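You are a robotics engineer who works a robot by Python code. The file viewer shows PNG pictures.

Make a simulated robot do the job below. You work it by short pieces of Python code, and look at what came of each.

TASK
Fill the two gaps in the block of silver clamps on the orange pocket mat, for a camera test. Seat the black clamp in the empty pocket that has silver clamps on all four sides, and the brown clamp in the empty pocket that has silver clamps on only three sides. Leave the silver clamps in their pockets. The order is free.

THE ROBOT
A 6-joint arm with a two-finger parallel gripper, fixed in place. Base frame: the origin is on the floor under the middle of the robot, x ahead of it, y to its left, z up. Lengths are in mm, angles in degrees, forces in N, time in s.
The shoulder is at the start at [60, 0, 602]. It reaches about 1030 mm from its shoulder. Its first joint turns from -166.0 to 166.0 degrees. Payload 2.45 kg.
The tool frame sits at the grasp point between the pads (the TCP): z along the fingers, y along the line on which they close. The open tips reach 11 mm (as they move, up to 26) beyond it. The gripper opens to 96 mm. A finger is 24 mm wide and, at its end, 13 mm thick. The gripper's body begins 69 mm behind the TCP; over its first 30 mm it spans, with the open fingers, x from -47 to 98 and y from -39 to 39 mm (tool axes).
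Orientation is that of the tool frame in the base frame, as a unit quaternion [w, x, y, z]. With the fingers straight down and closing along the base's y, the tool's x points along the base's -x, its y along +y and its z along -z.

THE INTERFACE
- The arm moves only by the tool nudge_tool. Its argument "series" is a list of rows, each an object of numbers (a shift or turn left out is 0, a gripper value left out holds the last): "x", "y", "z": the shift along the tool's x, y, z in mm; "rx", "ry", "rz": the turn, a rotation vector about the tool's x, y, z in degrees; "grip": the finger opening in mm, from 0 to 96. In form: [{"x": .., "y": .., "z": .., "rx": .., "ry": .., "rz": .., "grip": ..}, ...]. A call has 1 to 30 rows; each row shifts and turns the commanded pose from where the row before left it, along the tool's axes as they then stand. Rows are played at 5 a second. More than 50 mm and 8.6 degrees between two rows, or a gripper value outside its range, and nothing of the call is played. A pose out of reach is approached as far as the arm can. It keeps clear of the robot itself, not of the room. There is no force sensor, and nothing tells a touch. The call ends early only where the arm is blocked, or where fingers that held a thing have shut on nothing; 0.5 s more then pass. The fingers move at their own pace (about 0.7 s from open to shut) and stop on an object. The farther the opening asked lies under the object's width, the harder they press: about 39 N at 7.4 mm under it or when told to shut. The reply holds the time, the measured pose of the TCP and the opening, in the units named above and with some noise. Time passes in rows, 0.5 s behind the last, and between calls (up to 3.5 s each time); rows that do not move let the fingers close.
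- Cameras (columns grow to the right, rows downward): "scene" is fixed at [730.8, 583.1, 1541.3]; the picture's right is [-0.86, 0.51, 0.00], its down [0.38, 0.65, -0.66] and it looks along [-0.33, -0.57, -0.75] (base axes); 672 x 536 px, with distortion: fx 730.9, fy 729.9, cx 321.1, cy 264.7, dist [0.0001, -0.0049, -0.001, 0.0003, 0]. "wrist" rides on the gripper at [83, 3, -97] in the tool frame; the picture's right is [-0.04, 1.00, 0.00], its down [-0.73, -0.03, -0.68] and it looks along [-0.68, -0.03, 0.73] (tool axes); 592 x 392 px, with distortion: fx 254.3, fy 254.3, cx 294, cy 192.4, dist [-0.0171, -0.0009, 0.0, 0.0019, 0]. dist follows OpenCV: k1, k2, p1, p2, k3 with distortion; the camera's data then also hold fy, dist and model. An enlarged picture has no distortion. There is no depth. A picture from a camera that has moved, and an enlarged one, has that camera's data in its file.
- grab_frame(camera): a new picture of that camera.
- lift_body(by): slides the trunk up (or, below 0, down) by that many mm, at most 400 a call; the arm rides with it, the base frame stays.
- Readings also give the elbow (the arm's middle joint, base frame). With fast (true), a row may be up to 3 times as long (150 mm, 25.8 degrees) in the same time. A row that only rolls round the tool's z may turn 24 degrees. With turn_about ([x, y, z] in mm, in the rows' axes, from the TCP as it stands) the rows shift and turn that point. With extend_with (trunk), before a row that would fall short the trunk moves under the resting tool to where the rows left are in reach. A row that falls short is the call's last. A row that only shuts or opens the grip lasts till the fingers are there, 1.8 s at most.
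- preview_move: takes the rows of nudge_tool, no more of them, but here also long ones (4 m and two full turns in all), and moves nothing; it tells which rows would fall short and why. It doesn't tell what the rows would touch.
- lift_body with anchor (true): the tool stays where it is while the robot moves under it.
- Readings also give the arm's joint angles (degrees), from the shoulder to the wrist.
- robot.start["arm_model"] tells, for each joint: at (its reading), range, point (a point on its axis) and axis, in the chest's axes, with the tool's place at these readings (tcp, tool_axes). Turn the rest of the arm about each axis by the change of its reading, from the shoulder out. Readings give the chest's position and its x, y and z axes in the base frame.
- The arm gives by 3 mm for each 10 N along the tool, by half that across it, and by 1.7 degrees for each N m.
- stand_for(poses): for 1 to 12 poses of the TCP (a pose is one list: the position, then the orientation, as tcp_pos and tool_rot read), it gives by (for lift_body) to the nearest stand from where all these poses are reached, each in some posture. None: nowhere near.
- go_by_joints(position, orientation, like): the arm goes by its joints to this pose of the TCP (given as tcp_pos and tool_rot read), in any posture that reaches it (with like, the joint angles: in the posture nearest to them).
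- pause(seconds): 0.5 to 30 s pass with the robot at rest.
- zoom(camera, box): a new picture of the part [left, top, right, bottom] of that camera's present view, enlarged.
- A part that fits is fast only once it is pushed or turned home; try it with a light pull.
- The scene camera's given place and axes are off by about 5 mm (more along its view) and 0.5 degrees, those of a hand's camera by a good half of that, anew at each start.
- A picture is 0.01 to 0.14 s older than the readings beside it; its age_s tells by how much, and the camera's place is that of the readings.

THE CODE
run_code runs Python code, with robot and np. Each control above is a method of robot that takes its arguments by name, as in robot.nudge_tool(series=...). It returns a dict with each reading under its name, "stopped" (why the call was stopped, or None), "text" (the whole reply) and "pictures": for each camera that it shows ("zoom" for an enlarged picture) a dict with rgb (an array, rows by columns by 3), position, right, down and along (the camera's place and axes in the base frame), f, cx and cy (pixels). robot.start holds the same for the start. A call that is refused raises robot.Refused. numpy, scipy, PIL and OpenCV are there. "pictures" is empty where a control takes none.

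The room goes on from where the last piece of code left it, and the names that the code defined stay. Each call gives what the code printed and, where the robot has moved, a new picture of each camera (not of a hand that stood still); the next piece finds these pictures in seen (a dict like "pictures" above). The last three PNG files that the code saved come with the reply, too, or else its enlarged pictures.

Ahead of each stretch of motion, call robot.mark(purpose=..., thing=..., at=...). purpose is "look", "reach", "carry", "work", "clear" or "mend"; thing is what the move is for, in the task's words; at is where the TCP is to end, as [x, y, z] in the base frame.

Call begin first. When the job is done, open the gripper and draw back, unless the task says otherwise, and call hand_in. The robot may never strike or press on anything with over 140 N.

Request:
begin()

```text
The code runs in /workdir/runs/start0.
clock: 0.0
tcp_pos: [356.6, 208.5, 995.8]
tool_rot: [0.001, 0.001, 1.0, 0.001]
finger_gap: 95.9
joint angles: [-35.2, -1.1, 0.0, 66.0, 0.0, 115.0, 35.3]
elbow: [86.0, 18.6, 1018.6]
trunk travel left (down, up): [-137.0, 13.0]
chest position: [-0.1, 0.5, 602.5]
chest axes: [[1.0, -0.0002, 0.0], [0.0002, 1.0, -0.0002], [0.0, 0.0002, 1.0]]
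at 0 s; pictures: scene, wrist
```

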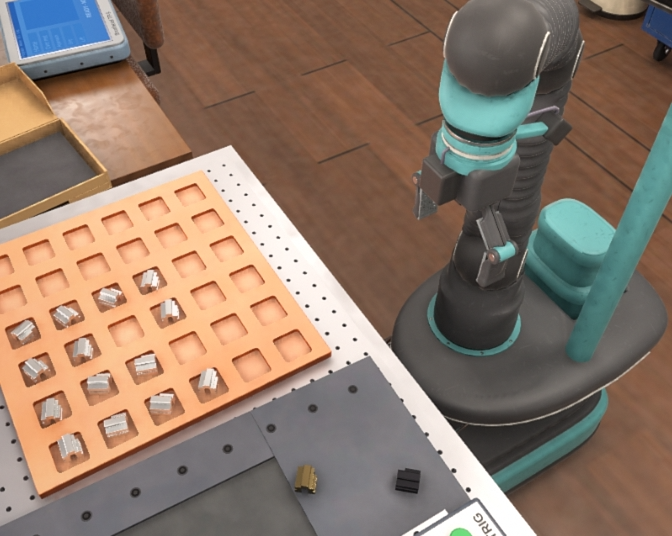

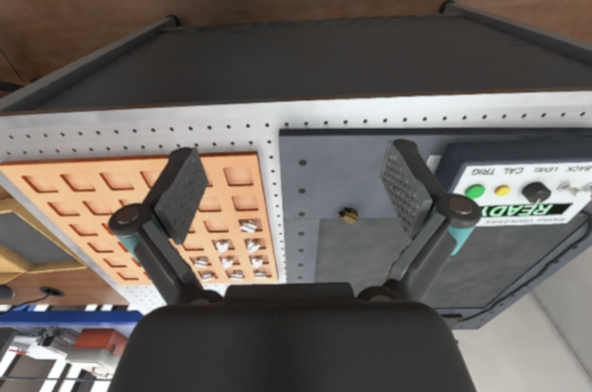

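```python
import cv2
from PIL import Image
print(robot.start.keys())
print(robot.start['text'])
for k,p in robot.start['pictures'].items():
    print(k,{a:b for a,b in p.items() if a!='rgb'})
print(robot.start['arm_model'])
z1=robot.zoom(camera='scene',box=[0,250,260,500])
z2=robot.zoom(camera='scene',box=[280,440,440,520])
z3=robot.zoom(camera='wrist',box=[300,180,400,250])
for z in (z1,z2,z3):
    print({a:b for a,b in z['pictures']['zoom'].items() if a!='rgb'}, z['pictures']['zoom']['rgb'].shape)
```

```text
dict_keys(['stopped', 'text', 'clock', 'tcp_pos', 'tool_rot', 'finger_gap', 'joint angles', 'elbow', 'trunk travel left (down, up)', 'chest position', 'chest axes', 'pictures', 'arm_model'])
clock: 0.0
tcp_pos: [356.6, 208.5, 995.8]
tool_rot: [0.001, 0.001, 1.0, 0.001]
finger_gap: 95.9
joint angles: [-35.2, -1.1, 0.0, 66.0, 0.0, 115.0, 35.3]
elbow: [86.0, 18.6, 1018.6]
trunk travel left (down, up): [-137.0, 13.0]
chest position: [-0.1, 0.5, 602.5]
chest axes: [[1.0, -0.0002, 0.0], [0.0002, 1.0, -0.0002], [0.0, 0.0002, 1.0]]
scene {'position': array([ 730.8,  583.1, 1541.3]), 'right': array([-0.8619,  0.507 ,  0.    ]), 'down': array([ 0.3821,  0.6496, -0.6572]), 'along': array([-0.3332, -0.5665, -0.7537]), 'f': 730.9, 'cx': 321.1, 'cy': 264.7, 'fy': 729.9, 'dist': array([ 0.0001, -0.0049, -0.001 ,  0.0003,  0.    ]), 'model': 'radial', 'age_s': 0.059}
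wrist {'position': array([ 273. ,  212.1, 1092.7]), 'right': array([0.0394, 0.9993, 0.0019]), 'down': array([ 0.7323, -0.0301,  0.6803]), 'along': array([ 0.6798, -0.0254, -0.733 ]), 'f': 254.3, 'cx': 294.0, 'cy': 192.4, 'fy': 254.3, 'dist': array([-0.0171, -0.0009,  0.    ,  0.0019,  0.    ]), 'model': 'radial', 'age_s': 0.042}
{'at': [-35.2, -1.14, 0.0, 66.0, 0.02, 114.99, 35.25], 'range': [[-164.0, 164.0], [-84.0, 118.0], [0.0, 0.0], [2.0, 147.0], [-164.0, 164.0], [-115.0, 115.0], [-172.0, 172.0]], 'point': [[60.0, -0.1, -174.9], [60.0, -0.1, 0.1], [58.0, -1.5, 124.8], [85.9, 18.2, 416.8], [162.9, 72.5, 505.3], [356.1, 208.7, 616.2], [356.2, 208.8, 546.2]], 'axis': [[0.0, 0.0002, -1.0], [-0.5764, 0.8172, 0.0001], [0.0, 0.0, 0.0], [-0.5764, 0.8172, 0.0001], [0.7398, 0.5218, 0.4248], [-0.5765, 0.8171, 0.0005], [0.0019, 0.0019, -1.0]], 'slides': [False, False, False, False, False, False, False], 'tcp': [356.5, 209.1, 394.6], 'tool_axes': [[-1.0, 0.0007, -0.0019], [0.0007, 1.0, 0.0019], [0.0019, 0.0019, -1.0]]}
{'position': array([ 730.8,  583.1, 1541.3]), 'right': array([-0.8619,  0.507 ,  0.    ]), 'down': array([ 0.3821,  0.6496, -0.6572]), 'along': array([-0.3332, -0.5665, -0.7537]), 'f': 1566.2, 'cx': 746.0, 'cy': 31.5, 'age_s': 0.059} (538, 672, 3)
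{'position': array([ 730.8,  583.1, 1541.3]), 'right': array([-0.8619,  0.507 ,  0.    ]), 'down': array([ 0.3821,  0.6496, -0.6572]), 'along': array([-0.3332, -0.5665, -0.7537]), 'f': 3067.8, 'cx': 172.8, 'cy': -637.1, 'age_s': 0.059} (538, 672, 3)
{'position': array([ 273. ,  212.1, 1092.7]), 'right': array([0.0394, 0.9993, 0.0019]), 'down': array([ 0.7323, -0.0301,  0.6803]), 'along': array([ 0.6798, -0.0254, -0.733 ]), 'f': 1423.3, 'cx': -17.8, 'cy': 69.5, 'age_s': 0.042} (393, 592, 3)
at 0 s; pictures: 002_zoom.png, 003_zoom.png, 004_zoom.png
```

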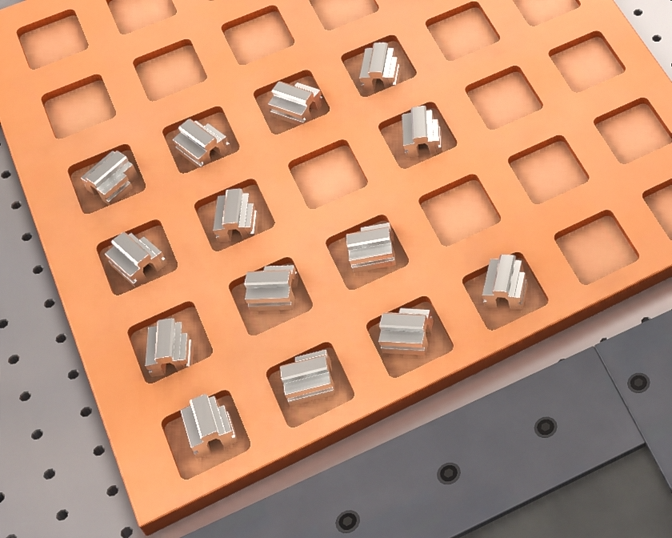

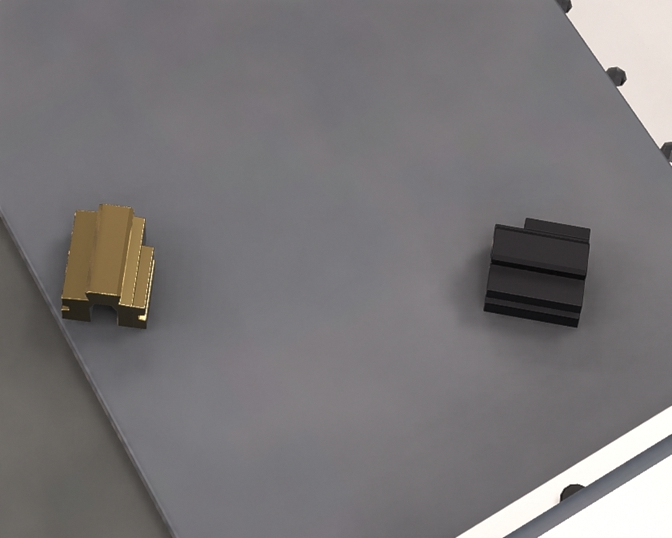

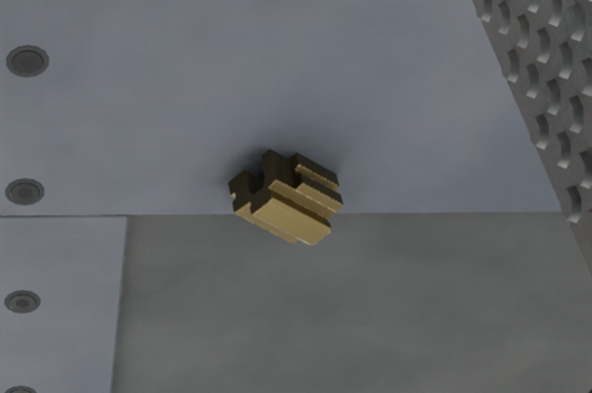

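```python
def ray(p,u,v):
    if 'dist' in p and p.get('dist') is not None:
        K=np.array([[p['f'],0,p['cx']],[0,p.get('fy',p['f']),p['cy']],[0,0,1]])
        x,y=cv2.undistortPoints(np.array([[[u,v]]],float),K,np.array(p['dist'],float))[0,0]
    else:
        x=(u-p['cx'])/p['f']; y=(v-p['cy'])/p['f']
    d=np.array(p['along'])+x*np.array(p['right'])+y*np.array(p['down'])
    return np.array(p['position'],float),d/np.linalg.norm(d)
def onz(p,u,v,z):
    o,d=ray(p,u,v); return o+d*(z-o[2])/d[2]
def tri(*obs):
    A=np.zeros((3,3));b=np.zeros(3);rs=[]
    for p,u,v in obs:
        o,d=ray(p,u,v);M=np.eye(3)-np.outer(d,d);A+=M;b+=M@o;rs.append((o,M))
    X=np.linalg.solve(A,b)
    return X,[float(np.linalg.norm(M@(X-o))) for o,M in rs]
def proj(p,X):
    X=np.atleast_2d(X)-p['position']
    c=np.stack([X@p['right'],X@p['down'],X@p['along']],1)
    if 'dist' in p:
        K=np.array([[p['f'],0,p['cx']],[0,p.get('fy',p['f']),p['cy']],[0,0,1]])
        return cv2.projectPoints(c,np.zeros(3),np.zeros(3),K,np.array(p['dist'],float))[0][:,0]
    return np.stack([p['cx']+p['f']*c[:,0]/c[:,2],p['cy']+p['f']*c[:,1]/c[:,2]],1)
def Z(cam,box):
    return robot.zoom(camera=cam,box=box)['pictures']['zoom']
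def save(p,name,s=1):
    im=Image.fromarray(p['rgb'] if isinstance(p,dict) else p)
    if s!=1: im=im.resize((int(im.width*s),int(im.height*s)),Image.BICUBIC)
    im.save(name)
np.set_printoptions(precision=2,suppress=True)
w1=Z('wrist',[180,120,330,220]); s1=Z('scene',[200,280,400,440]); w2=Z('wrist',[170,195,310,290])
save(w1,'a.png',1.5);save(s1,'b.png',1.5);save(w2,'c.png',1.5)
```

```text
at 0 s; pictures: a.png, b.png, c.png
```

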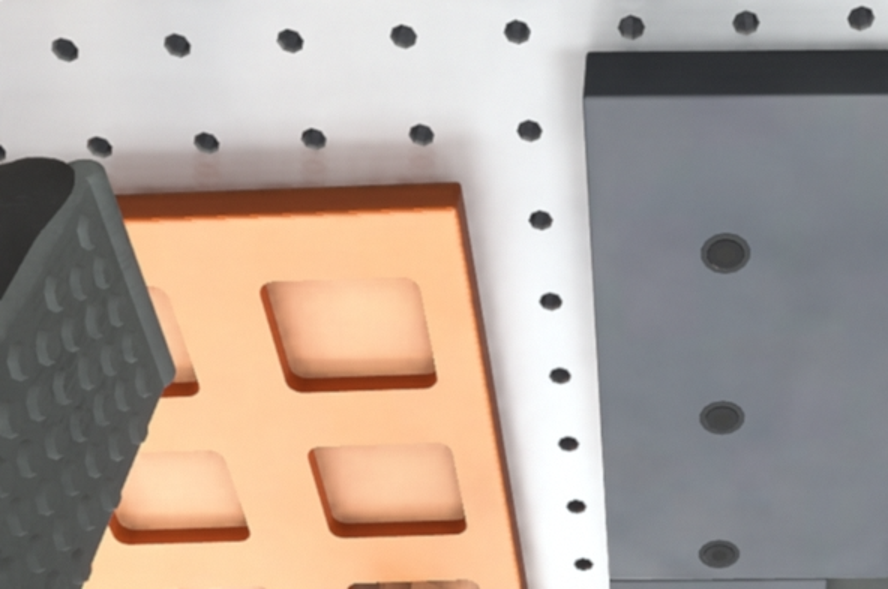

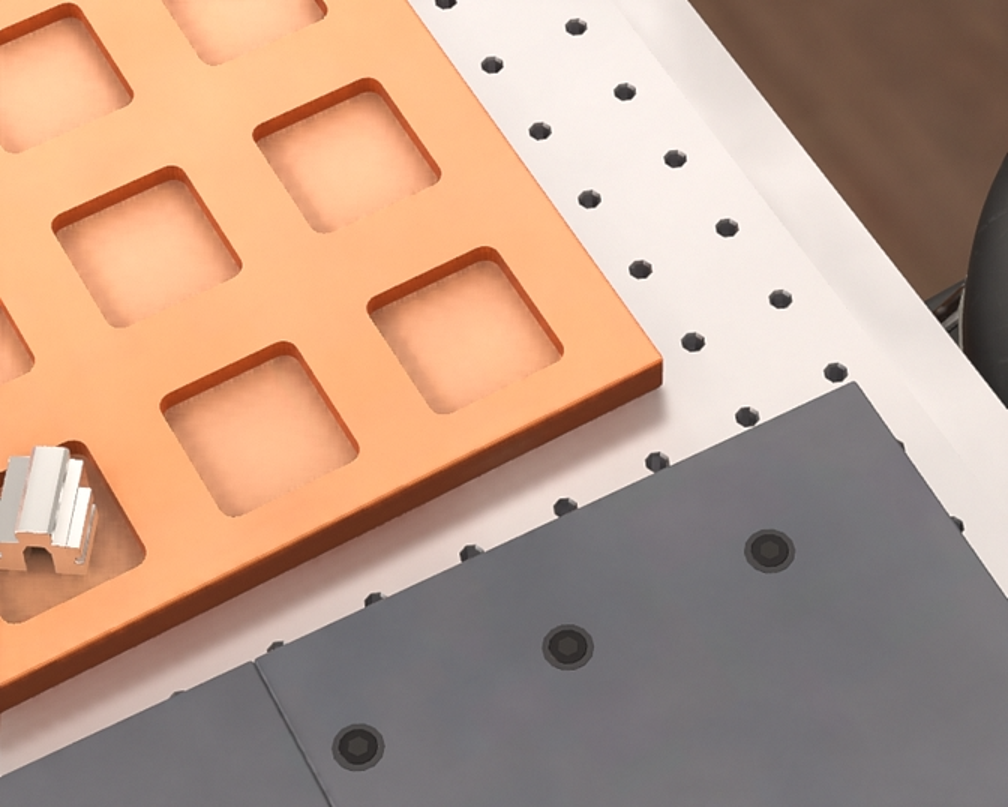

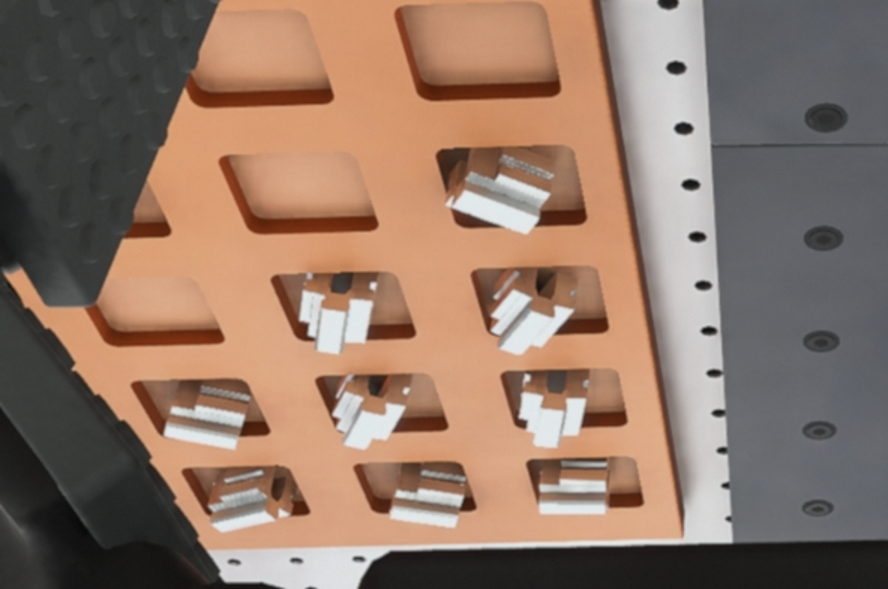

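```python
def o(p,u,v,s=1.5): return (p,(u+.5)/s-.5,(v+.5)/s-.5)
pairs={'matcorner_top':((460,207),(662,359)),'matcorner_bot':((460,183),(662,385)),'plate_top':((584,96),(853,381)),
'screw1':((725,253),(769,551)),'screw2':((722,417),(568,647)),'screw3':((718,553),(358,747)),
'hole a':((516,31),(780,299)),'hole b':((529,130),(692,342)),'hole c':((421,134),(640,269)),'hole d':((403,36),(727,228)),'hole e':((313,138),(589,199)),'hole f':((290,40),(675,158)),'hole g':((206,142),(540,131)),'hole h':((177,45),(624,92))}
for k,(a,b) in pairs.items():
    print(k,*tri(o(w1,*a),o(s1,*b)))
zs2=z2['pictures']['zoom'];zw3=z3['pictures']['zoom'];zs1=z1['pictures']['zoom']
print('far corner',*tri(o(w2,681,537),o(zs1,142,526,1)))
sb=Z('scene',[280,455,336,500]); sk=Z('scene',[380,458,436,503]); wb=Z('wrist',[325,200,370,230])
save(sb,'a.png',1.5);save(sk,'b.png',1.5);save(wb,'c.png',1.5)
```

```text
matcorner_top [466.24 156.42 807.33] [0.9231873982852681, 0.9231873982852153]
matcorner_bot [466.39 155.89 796.56] [1.6413840041645924, 1.6413840041645116]
plate_top [433.63 188.54 815.16] [1.625244822337233, 1.6252448223371456]
screw1 [475.5  217.66 815.09] [1.7696709309218248, 1.7696709309216674]
screw2 [527.15 215.85 814.54] [1.4996379845567145, 1.4996379845567154]
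screw3 [579.07 213.71 813.74] [1.356157365890197, 1.3561573658901425]
hole a [429.19 165.19 805.62] [8.864663366624313, 8.864663366624287]
hole b [454.06 165.05 804.87] [9.094916644327096, 9.09491664432706]
hole c [454.23 140.34 804.53] [9.205841017870238, 9.205841017870195]
hole d [429.47 140.64 805.22] [8.975221660020026, 8.975221660020104]
hole e [454.54 115.4  803.83] [9.23757545155099, 9.237575451551074]
hole f [429.64 115.74 804.69] [9.227055245213215, 9.227055245213135]
hole g [454.78  90.5  803.25] [9.26290850848409, 9.262908508484049]
hole h [430.12  90.63 803.69] [9.215865472306533, 9.2158654723065]
far corner [823.02 154.5  803.1 ] [0.7821723354011629, 0.7821723354010077]
at 0 s; pictures: a.png, b.png, c.png
```

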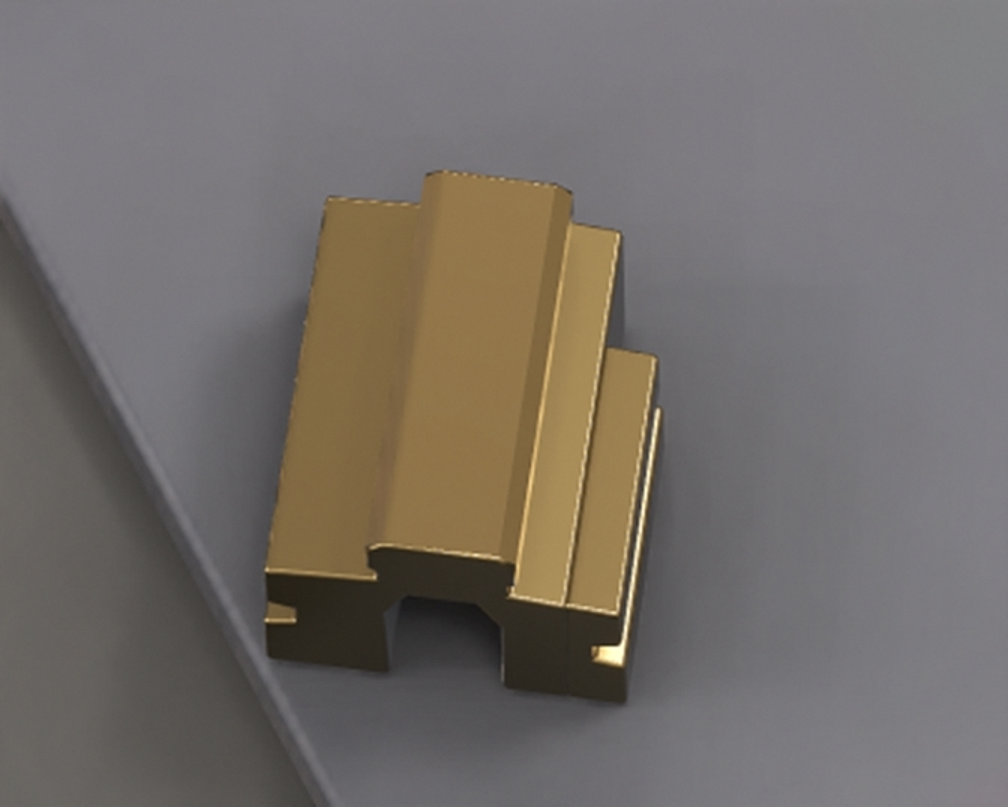

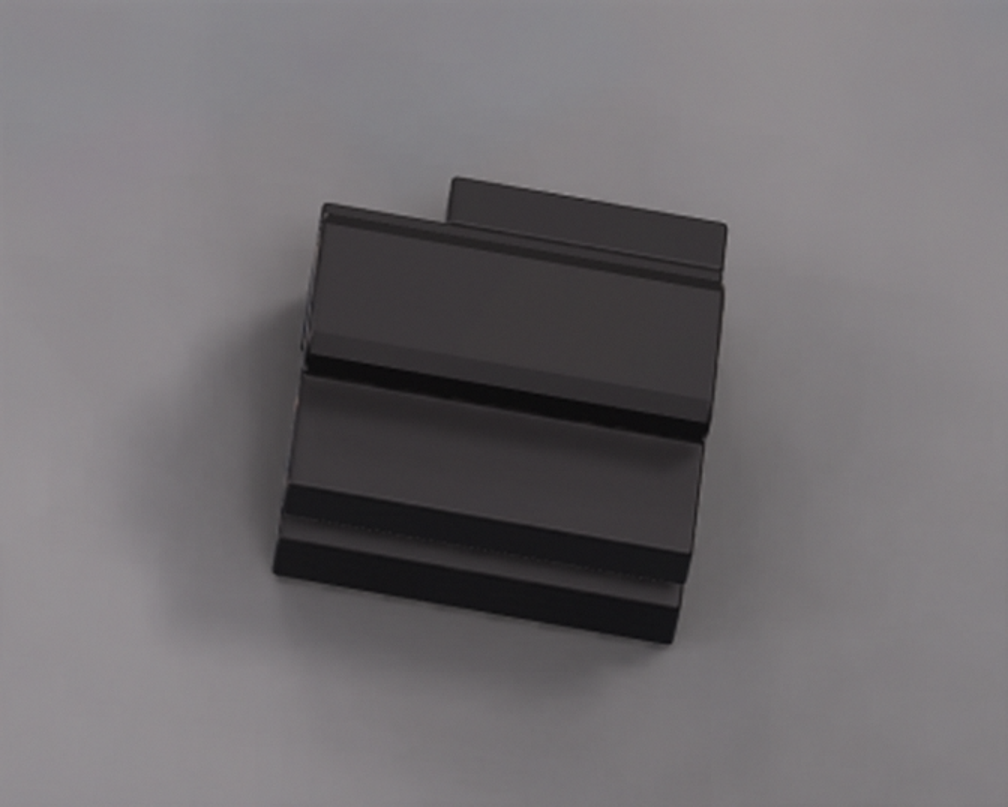

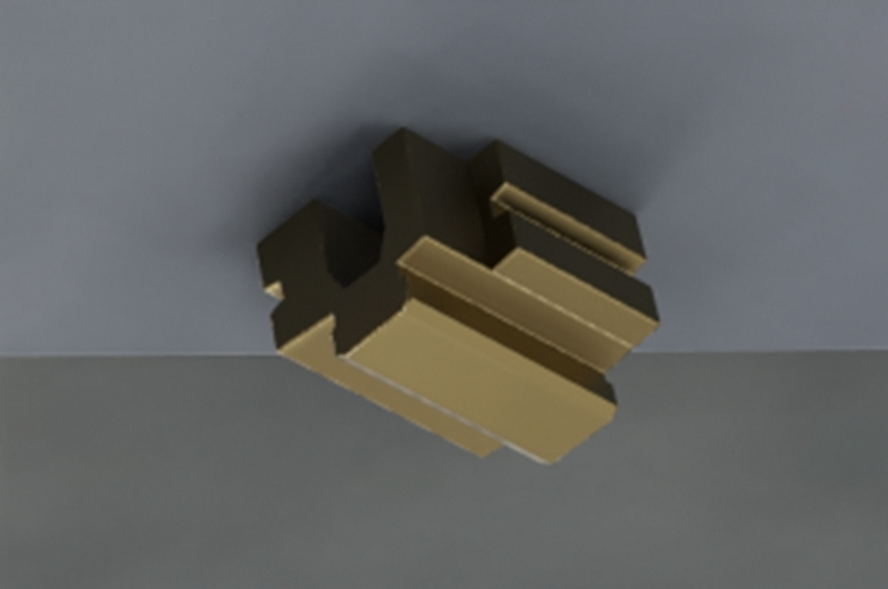

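```python
hp={'a':((516,31),(835,372)),'b':((529,130),(747,416)),'c':((421,134),(692,342)),'d':((403,36),(780,299)),'e':((313,138),(640,269)),'f':((290,40),(727,228)),'g':((206,142),(589,199)),'h':((177,45),(675,158)),'i':((540,219),(657,461))}
for k,(a,b) in hp.items(): print(k,*tri(o(w1,*a),o(s1,*b)))
bp={'wing far top':((278,352),(328,197)),'wing near top':((483,457),(266,570)),'shoulder far':((428,237),(620,232)),'jaw far top':((519,248),(657,355)),'jaw near top':((659,322),(618,613)),'ridge near L':((553,463),(372,547)),'ridge near R':((616,408),(514,563)),'ridge farL':((340,357),(427,175))}
for k,(a,b) in bp.items(): print(k,*tri(o(wb,*a),o(sb,*b)))
for uv in [(268,657),(626,701),(388,671),(505,686)]: print('brown base',onz(*o(sb,*uv),814))
for uv in [(275,573),(672,643)]: print('black base',onz(*o(sk,*uv),815))
sp=Z('scene',[95,295,215,385]); save(sp,'a.png',1.5)
wp=Z('wrist',[172,212,236,256]); save(wp,'b.png',1.5)
sg=Z('scene',[390,130,560,300]); save(sg,'c.png',1.5)
```

```text
a [428.13 173.5  795.95] [1.8326703833247826, 1.8326703833247875]
b [453.17 173.53 795.82] [1.6641882980070513, 1.6641882980070284]
c [453.29 148.53 795.85] [1.5300577831219895, 1.53005778312208]
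d [428.18 148.74 796.42] [1.7180320262849498, 1.7180320262849573]
e [453.13 123.61 796.33] [1.4314615032310507, 1.4314615032311013]
f [428.07 123.92 796.74] [1.5846251542680874, 1.584625154268084]
g [453.14  98.75 796.58] [1.2844322849213454, 1.2844322849213814]
h [428.06  99.06 797.4 ] [1.3748834378497874, 1.3748834378498036]
i [478.22 173.38 795.39] [1.5226063135902994, 1.5226063135903227]
wing far top [577.79 273.04 825.48] [1.5030546500949138, 1.5030546500950592]
wing near top [592.03 291.1  825.09] [1.5024370428631062, 1.5024370428631535]
shoulder far [564.25 283.72 825.76] [1.549985199229728, 1.5499851992296534]
jaw far top [566.19 291.19 825.39] [1.6270341624161047, 1.627034162416076]
jaw near top [575.94 303.52 824.99] [1.5837115655272496, 1.5837115655272265]
ridge near L [587.07 295.23 830.19] [1.3122420647618251, 1.3122420647616833]
ridge near R [580.61 299.8  829.88] [1.5936155562048089, 1.5936155562047358]
ridge farL [573.16 276.89 830.26] [1.4497267536336318, 1.4497267536336682]
brown base [591.78 292.75 814.  ]
brown base [575.18 305.61 814.  ]
brown base [586.19 297.03 814.  ]
brown base [580.78 301.26 814.  ]
black base [501.09 344.41 815.  ]
black base [483.66 359.58 815.  ]
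at 0 s; pictures: a.png, b.png, c.png
```

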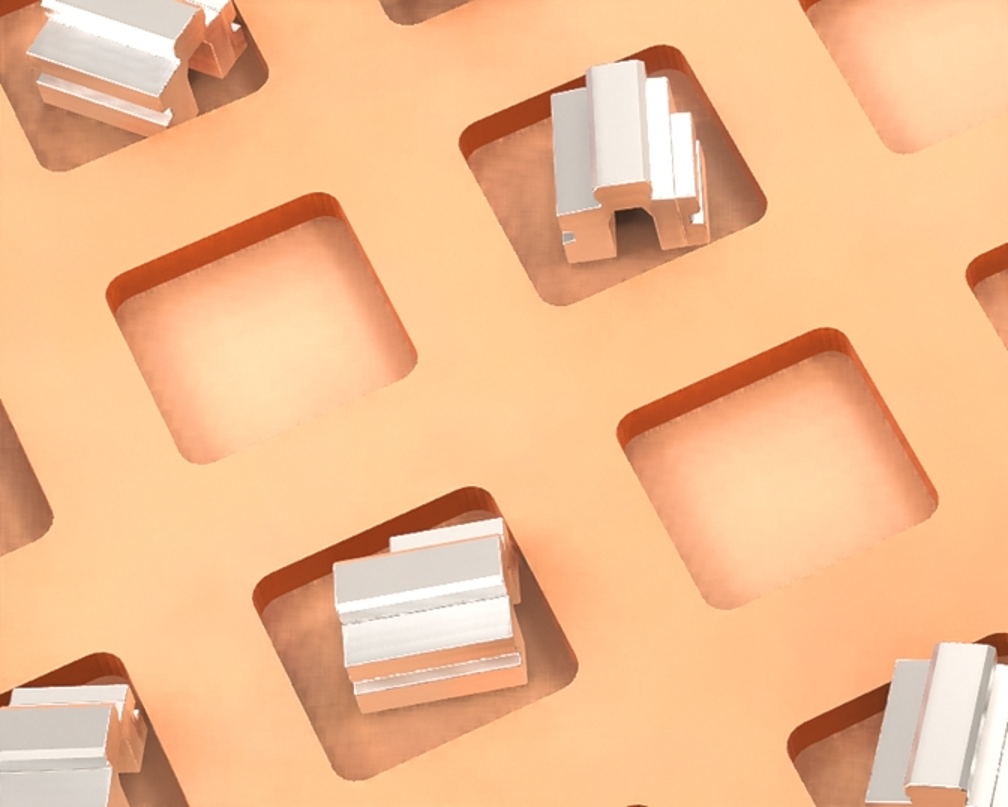

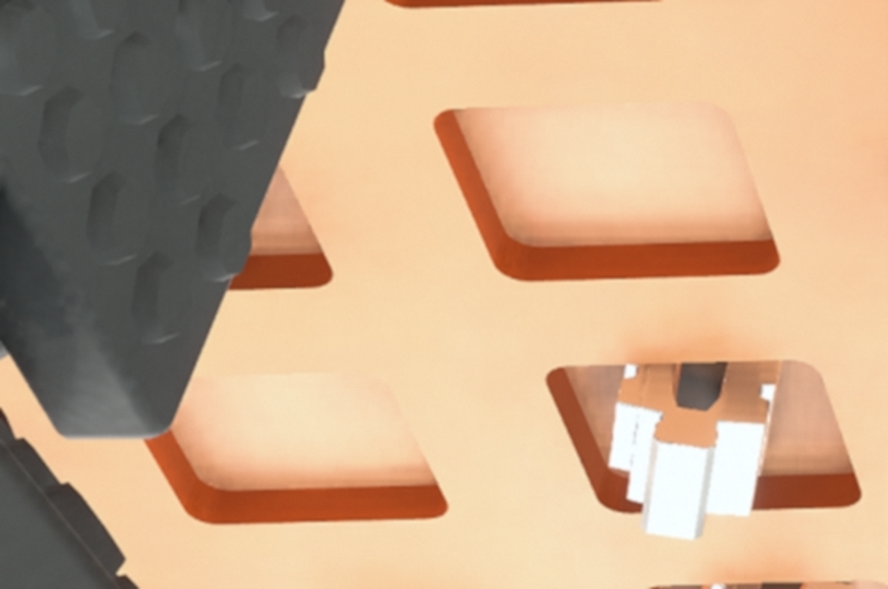

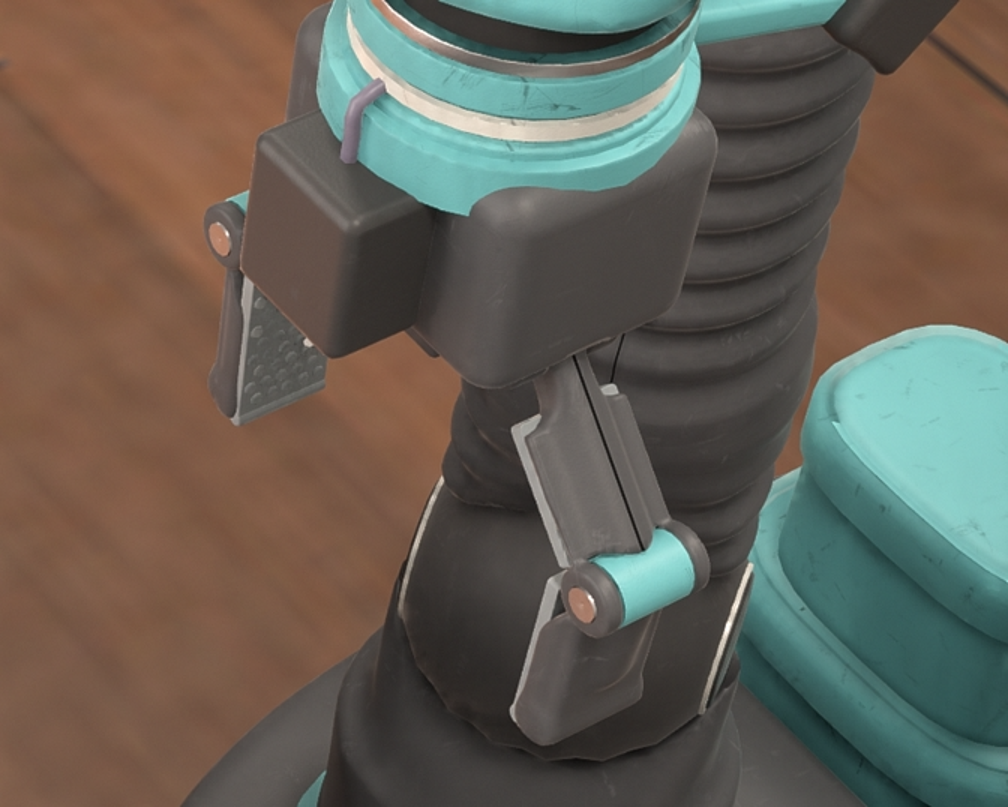

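```python
for nm,pts in {'black pocket':[(102,283),(330,186),(423,370),(190,470)],'brown pocket':[(612,423),(841,321),(944,512),(716,616)]}.items():
    P=np.array([onz(*o(sp,*uv),805.5) for uv in pts]);print(nm,P,P.mean(0),np.linalg.norm(P-np.roll(P,1,0),axis=1))
# depth from wrist: far wall
a=onz(*o(wp,640,277),805.5); oo,d=ray(*o(wp,640,244)); b=oo+d*(a[0]-oo[0])/d[0]; print(a,b)
a=onz(*o(wp,320,521),805.5); oo,d=ray(*o(wp,320,488)); b=oo+d*(a[0]-oo[0])/d[0]; print(a,b)
sx=Z('scene',[380,440,520,536]); wx=Z('wrist',[370,125,520,245]); wl=Z('wrist',[100,135,250,255])
save(sx,'a.png',1.5);save(wx,'b.png',1.5);save(wl,'c.png',1.5)
```

```text
black pocket [[686.5  -18.04 805.5 ]
 [650.81 -17.96 805.5 ]
 [651.29  20.99 805.5 ]
 [686.94  20.56 805.5 ]] [668.88   1.39 805.5 ] [38.6  35.7  38.95 35.65]
brown pocket [[631.05  43.85 805.5 ]
 [594.81  43.95 805.5 ]
 [595.87  82.59 805.5 ]
 [631.24  82.37 805.5 ]] [613.24  63.19 805.5 ] [38.53 36.25 38.66 35.36]
[633.39  61.44 805.5 ] [633.39  60.19 799.77]
[688.59   0.28 805.5 ] [688.59  -1.4  799.66]
at 0 s; pictures: a.png, b.png, c.png
```

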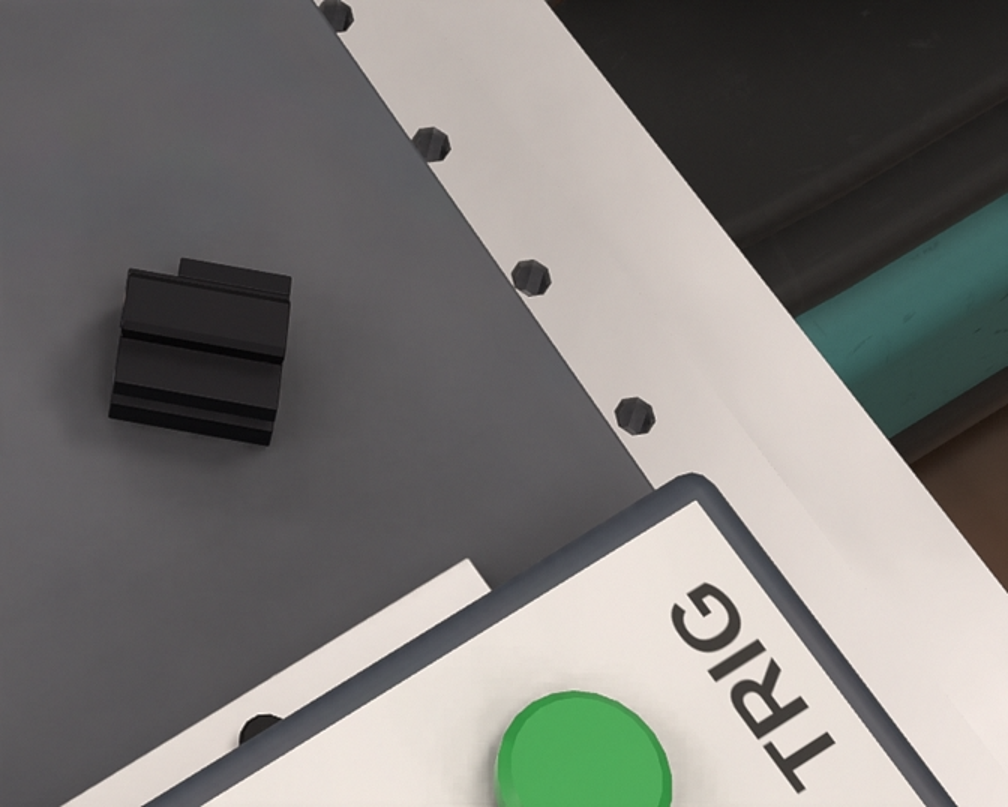

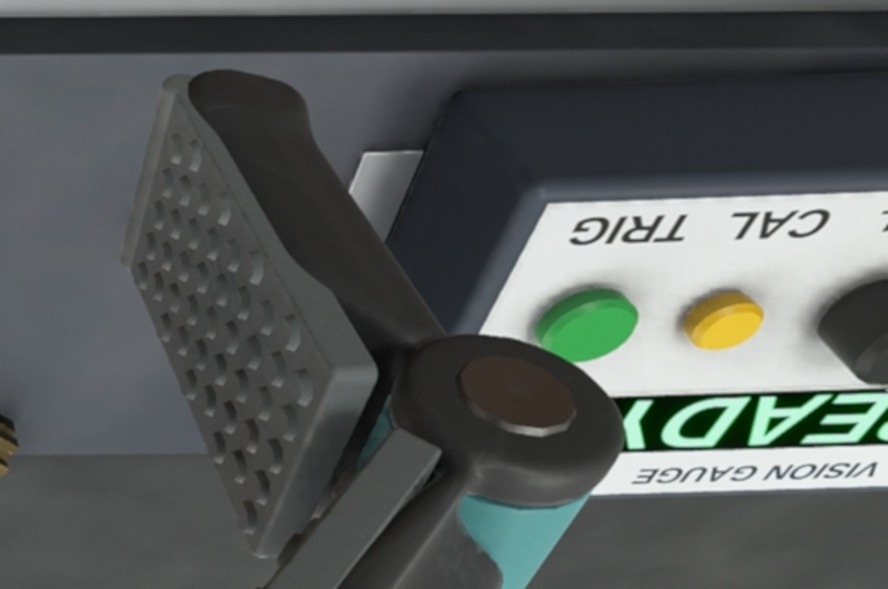

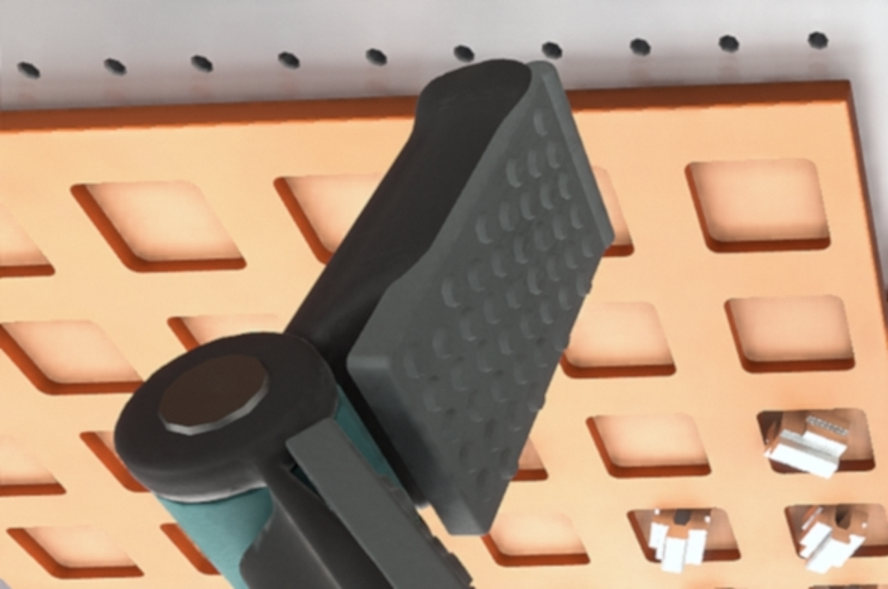

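```python
print('label corner',*tri(o(wx,548,204),o(sx,696,501)))
print('box corner',*tri(o(wx,533,186),o(sx,695,474)))
print('flange corner',*tri(o(wx,363,153),o(sx,468,559)))
print('box bottom',onz(*o(wx,455,90),815),onz(*o(wx,387,243),817))
print('green',*tri(o(wx,592,331),o(sx,585,775)))
for uv in [(325,206),(723,272),(708,422),(309,354)]: print('black ridge',onz(*o(sk,*uv),830.5))
for uv in [(455,178),(727,224),(691,552),(288,484)]: print('black wing',onz(*o(sk,*uv),826))
from scipy.spatial.transform import Rotation as Rot
def Rq(q): return Rot.from_quat([q[1],q[2],q[3],q[0]]).as_matrix()
def qR(R):
    q=Rot.from_matrix(R).as_quat(); return [q[3],q[0],q[1],q[2]]
R0=np.diag([-1.,1,-1])
def Ryaw(a): return Rot.from_euler('z',a,degrees=True).as_matrix()@R0
poses=[[486,344,843]+qR(Ryaw(49)),[486,344,900]+qR(Ryaw(49)),[669,1,833]+qR(Ryaw(0)),[669,1,890]+qR(Ryaw(0)),[577,290,843]+qR(Ryaw(-38)),[613,63,833]+qR(Ryaw(0))]
print(robot.stand_for(poses=[[float(x) for x in p] for p in poses])['text'])
```

```text
label corner [455.56 406.62 858.86] [2.5564184404694434, 2.5564184404696437]
box corner [452.17 402.95 856.2 ] [2.4743124208100546, 2.4743124208100165]
flange corner [470.7  385.43 814.59] [2.6512531262303995, 2.6512531262304817]
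box bottom [453.01 400.69 815.  ] [502.35 398.77 817.  ]
green [492.64 429.88 864.44] [2.1431931070233836, 2.143193107023343]
black ridge [490.92 332.54 830.5 ]
black ridge [473.4  347.57 830.5 ]
black ridge [479.47 354.6  830.5 ]
black ridge [496.86 339.58 830.5 ]
black wing [481.87 333.37 826.  ]
black wing [469.83 343.77 826.  ]
black wing [483.3  359.07 826.  ]
black wing [500.9  343.97 826.  ]
by: None
at 0 s; pictures: scene, wrist
```

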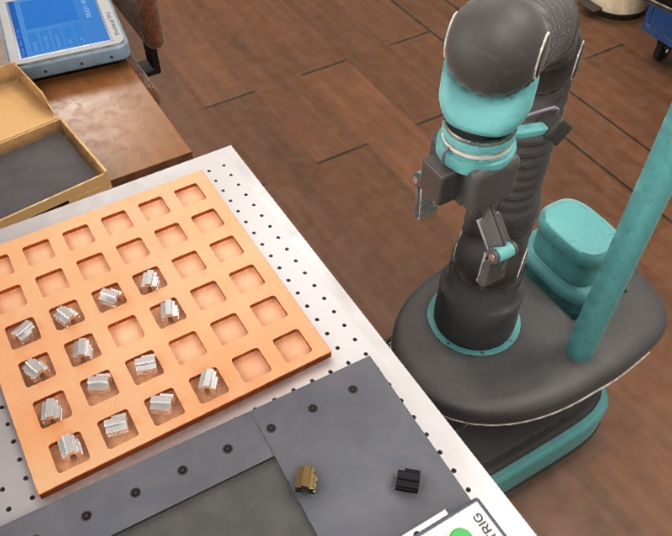

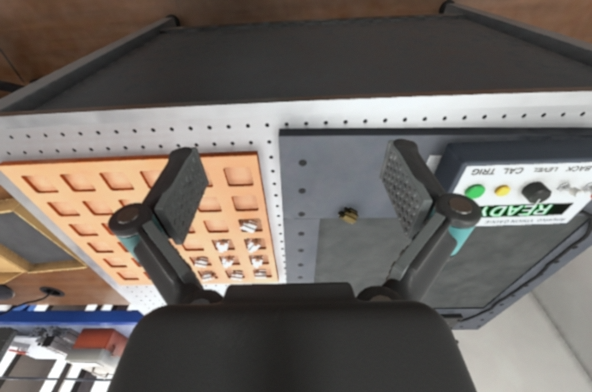

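```python
for p in poses:
    r=robot.stand_for(poses=[[float(x) for x in p]]); print(np.round(p,2),r['text'])
cur={'p':np.array(robot.start['tcp_pos'],float),'R':Rq(robot.start['tool_rot'])}
def rows_from(path,start=None):
    p,R=(cur['p'],cur['R']) if start is None else start
    rows=[]
    for q,Q,g in path:
        d=R.T@(np.array(q,float)-p); rv=Rot.from_matrix(R.T@Q).as_rotvec(degrees=True)
        row=dict(x=float(d[0]),y=float(d[1]),z=float(d[2]),rx=float(rv[0]),ry=float(rv[1]),rz=float(rv[2]))
        if g is not None: row['grip']=float(g)
        rows.append(row); p,R=np.array(q,float),Q
    return rows
path=[([486,344,900],Ryaw(49),None),([486,344,843],Ryaw(49),None),([486,344,900],Ryaw(49),None),([669,1,890],Ryaw(0),None),([669,1,833],Ryaw(0),None),([669,1,890],Ryaw(0),None),([577,290,890],Ryaw(-38),None),([577,290,843],Ryaw(-38),None),([577,290,890],Ryaw(-38),None),([613,63,890],Ryaw(0),None),([613,63,833],Ryaw(0),None)]
print(robot.preview_move(series=rows_from(path))['text'])
```

```text
[486.   344.   843.     0.    -0.41   0.91   0.  ] by: 0.0
[486.   344.   900.     0.    -0.41   0.91   0.  ] by: 0.0
[669.   1. 833.   0.   0.   1.   0.] by: 0.0
[669.   1. 890.   0.   0.   1.   0.] by: None
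[577.   290.   843.     0.     0.33   0.95   0.  ] by: 0.0
[613.  63. 833.   0.   0.   1.   0.] by: 0.0
every row is in reach
at 0 s; pictures: scene, wrist
```

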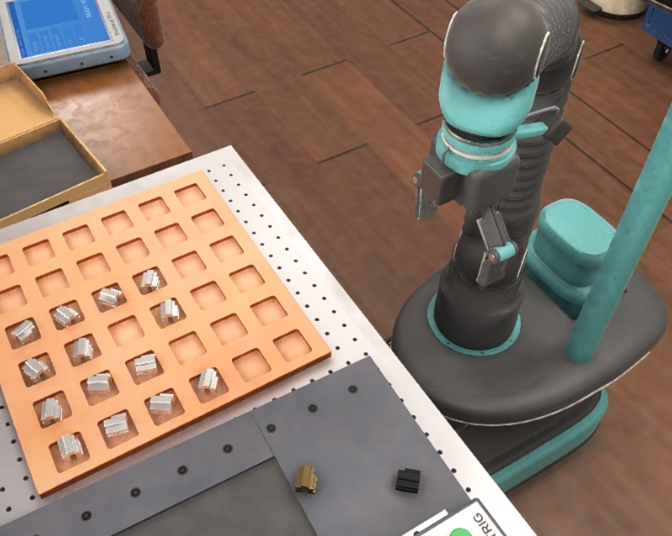

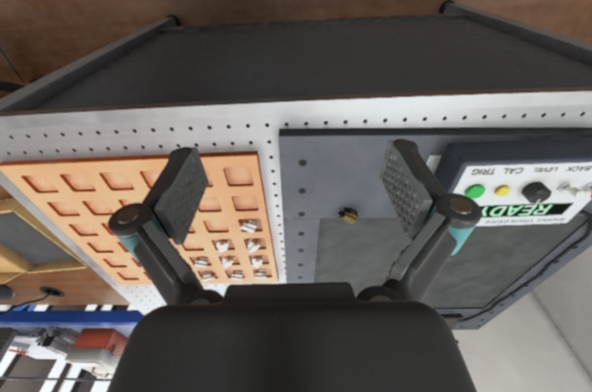

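```python
cur['yaw']=0.;cur['g']=96.
def ease(t): return t*t*(3-2*t)
def bez(P,t):
    P=[np.array(p,float) for p in P]
    while len(P)>1: P=[(1-t)*a+t*b for a,b in zip(P,P[1:])]
    return P[0]
def plan(ctrl,yaw,n,g=None,gspan=(0,1),yspan=(0,1)):
    P=[cur['p']]+list(ctrl)
    ts=np.linspace(0,1,400);C=np.array([bez(P,t) for t in ts]);s=np.r_[0,np.cumsum(np.linalg.norm(np.diff(C,axis=0),axis=1))]
    path=[]
    for i in range(1,n+1):
        e=ease(i/n)
        q=np.array([np.interp(e*s[-1],s,C[:,k]) for k in range(3)])
        ey=ease(np.clip((i/n-yspan[0])/(yspan[1]-yspan[0]),0,1))
        gg=None if g is None else cur['g']+(g-cur['g'])*np.clip((i/n-gspan[0])/(gspan[1]-gspan[0]),0,1)
        path.append((q,Ryaw(cur['yaw']+(yaw-cur['yaw'])*ey),gg))
    return path
log=[]
def play(path,yaw):
    rows=rows_from(path)
    pv=robot.preview_move(series=rows)['text']
    if 'every row is in reach' not in pv:
        print('NOT PLAYED',pv); return None
    r=robot.nudge_tool(series=rows)
    cur['p'],cur['R'],cur['yaw']=np.array(path[-1][0],float),path[-1][1],yaw
    gs=[g for _,_,g in path if g is not None]
    if gs: cur['g']=gs[-1]
    log.append(r);print(r['text'],'\nstopped',r['stopped'],'cmd',cur['p'],'rot err',Rot.from_matrix(Rq(r['tool_rot'])@cur['R'].T).as_rotvec(degrees=True))
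    return r
robot.mark(purpose='reach',thing='black clamp',at=[485,344,848])
r=play(plan([[440,296,950],[485,344,925],[485,344,885]],49.3,12,g=40,gspan=(0,.7),yspan=(0,.9)),49.3)
```

```text
clock: 2.9
tcp_pos: [484.9, 344.8, 885.8]
tool_rot: [0.0, -0.416, 0.909, 0.002]
finger_gap: 39.9
joint angles: [-39.0, 20.6, 0.0, 55.7, 0.2, 103.7, -10.1]
elbow: [204.5, 115.6, 981.1]
joints allow a turn about the tool's z of: [180.0, -160.0]
trunk travel left (down, up): [-137.0, 13.0]
chest position: [0.0, 0.6, 602.5]
chest axes: [[1.0, 0.0, -0.0001], [0.0, 1.0, -0.0003], [0.0001, 0.0003, 1.0]] 
stopped None cmd [485. 344. 885.] rot err [ 0.21  0.1  -0.12]
at 3 s; pictures: scene, wrist
```

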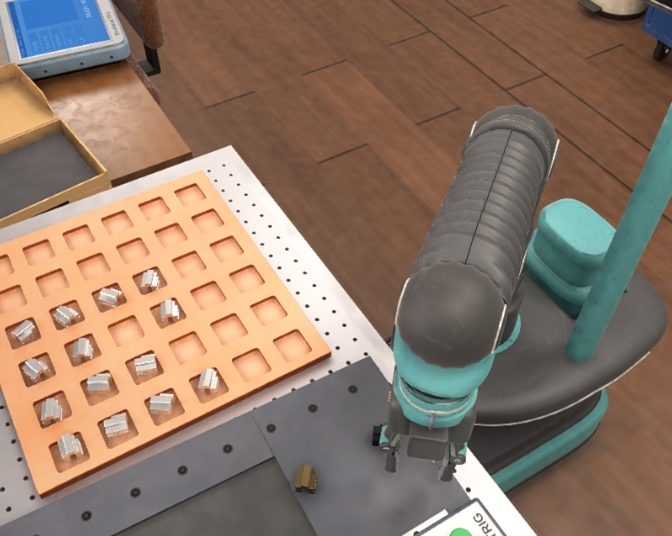

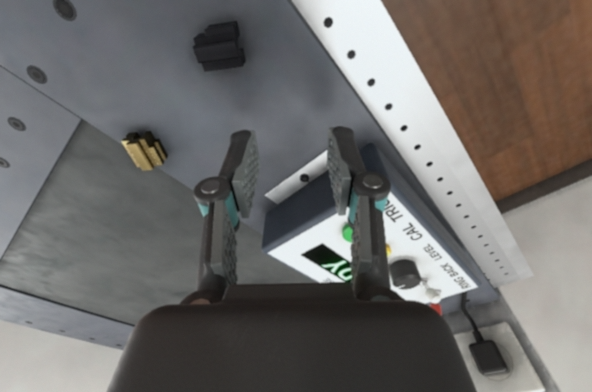

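```python
wk=Z('wrist',[175,12,271,78]); sk2=Z('scene',[355,400,475,496]); wf=Z('wrist',[205,110,385,230])
save(wk,'a.png',1.5);save(sk2,'b.png',1.5);save(wf,'c.png',1.5)
W1=seen['wrist']; r1=r
print({a:b for a,b in W1.items() if a!='rgb'})
```

```text
{'position': array([428. , 284.3, 981.2]), 'right': array([-0.73,  0.68,  0.  ]), 'down': array([0.5 , 0.53, 0.68]), 'along': array([ 0.46,  0.5 , -0.73]), 'f': 254.3, 'cx': 294.0, 'cy': 192.4, 'fy': 254.3, 'dist': array([-0.02, -0.  ,  0.  ,  0.  ,  0.  ]), 'model': 'radial', 'age_s': 0.03}
at 3 s; pictures: a.png, b.png, c.png
```

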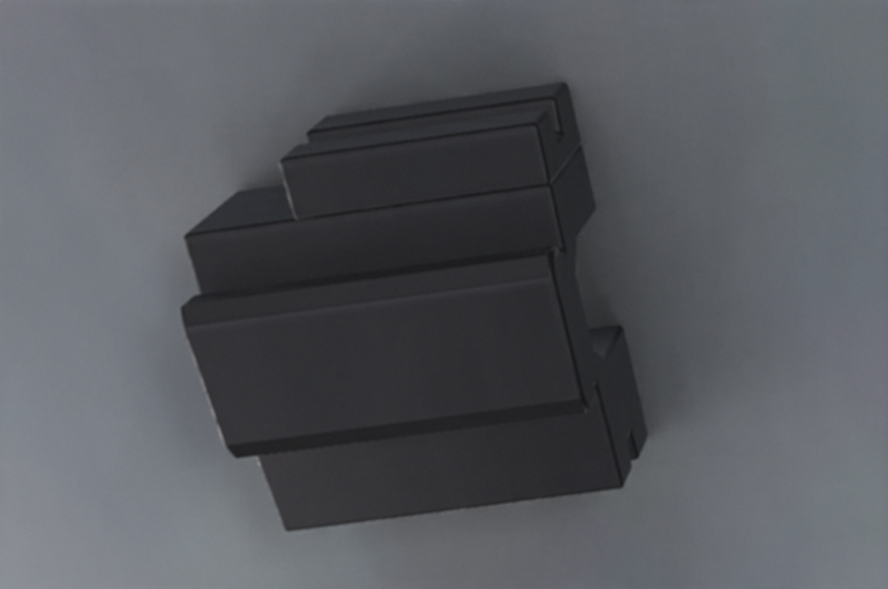

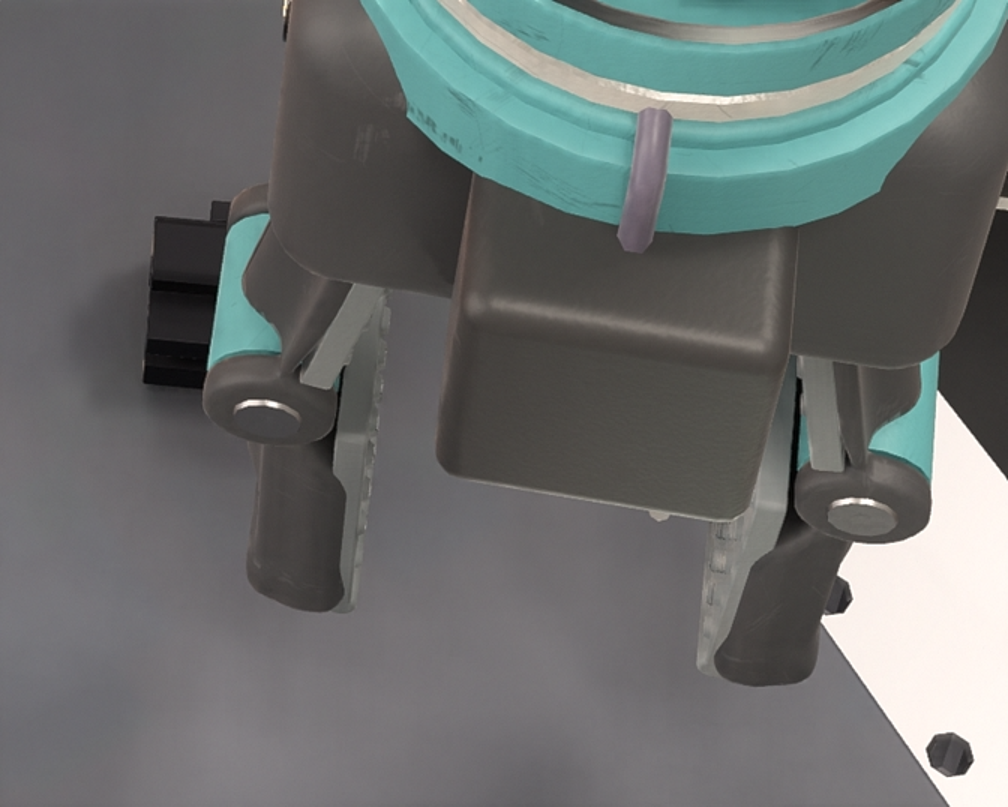

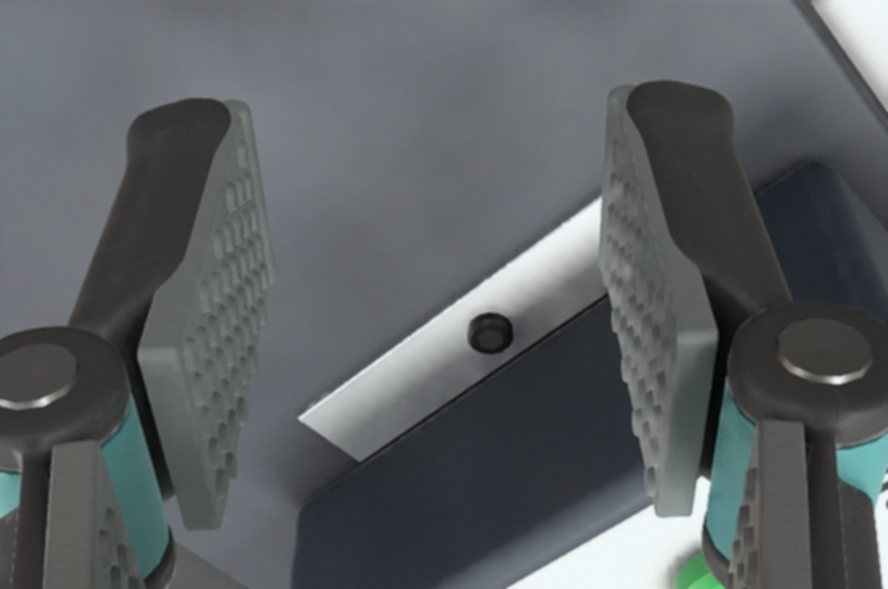

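```python
print('wing corner',*tri(o(wk,286,530),o(sk2,146,339)))
print('jaw corner',*tri(o(wk,281,161),o(sk2,211,202)))
print('shoulder corner',*tri(o(wk,186,236),o(sk2,156,217)))
for uv in [(286,530),(622,487),(537,124),(281,161),(186,236)]: print(onz(*o(wk,*uv),826))
wb1=Z('wrist',[105,120,190,180]); ws1=Z('wrist',[0,0,210,140]); wh1=Z('wrist',[300,5,480,125])
save(wb1,'a.png',1.5);save(ws1,'b.png',1.5);save(wh1,'c.png',1.5)
```

```text
wing corner [496.14 287.08 827.83] [3.1825123704410068, 3.1825123704411484]
jaw corner [478.38 275.27 828.54] [3.172073724715577, 3.172073724715611]
shoulder corner [485.75 273.61 828.99] [3.16806966408232, 3.1680696640824304]
[498.71 284.32 826.  ]
[480.27 297.95 826.  ]
[468.11 281.63 826.  ]
[480.87 272.26 826.  ]
[488.51 270.48 826.  ]
at 3 s; pictures: a.png, b.png, c.png
```

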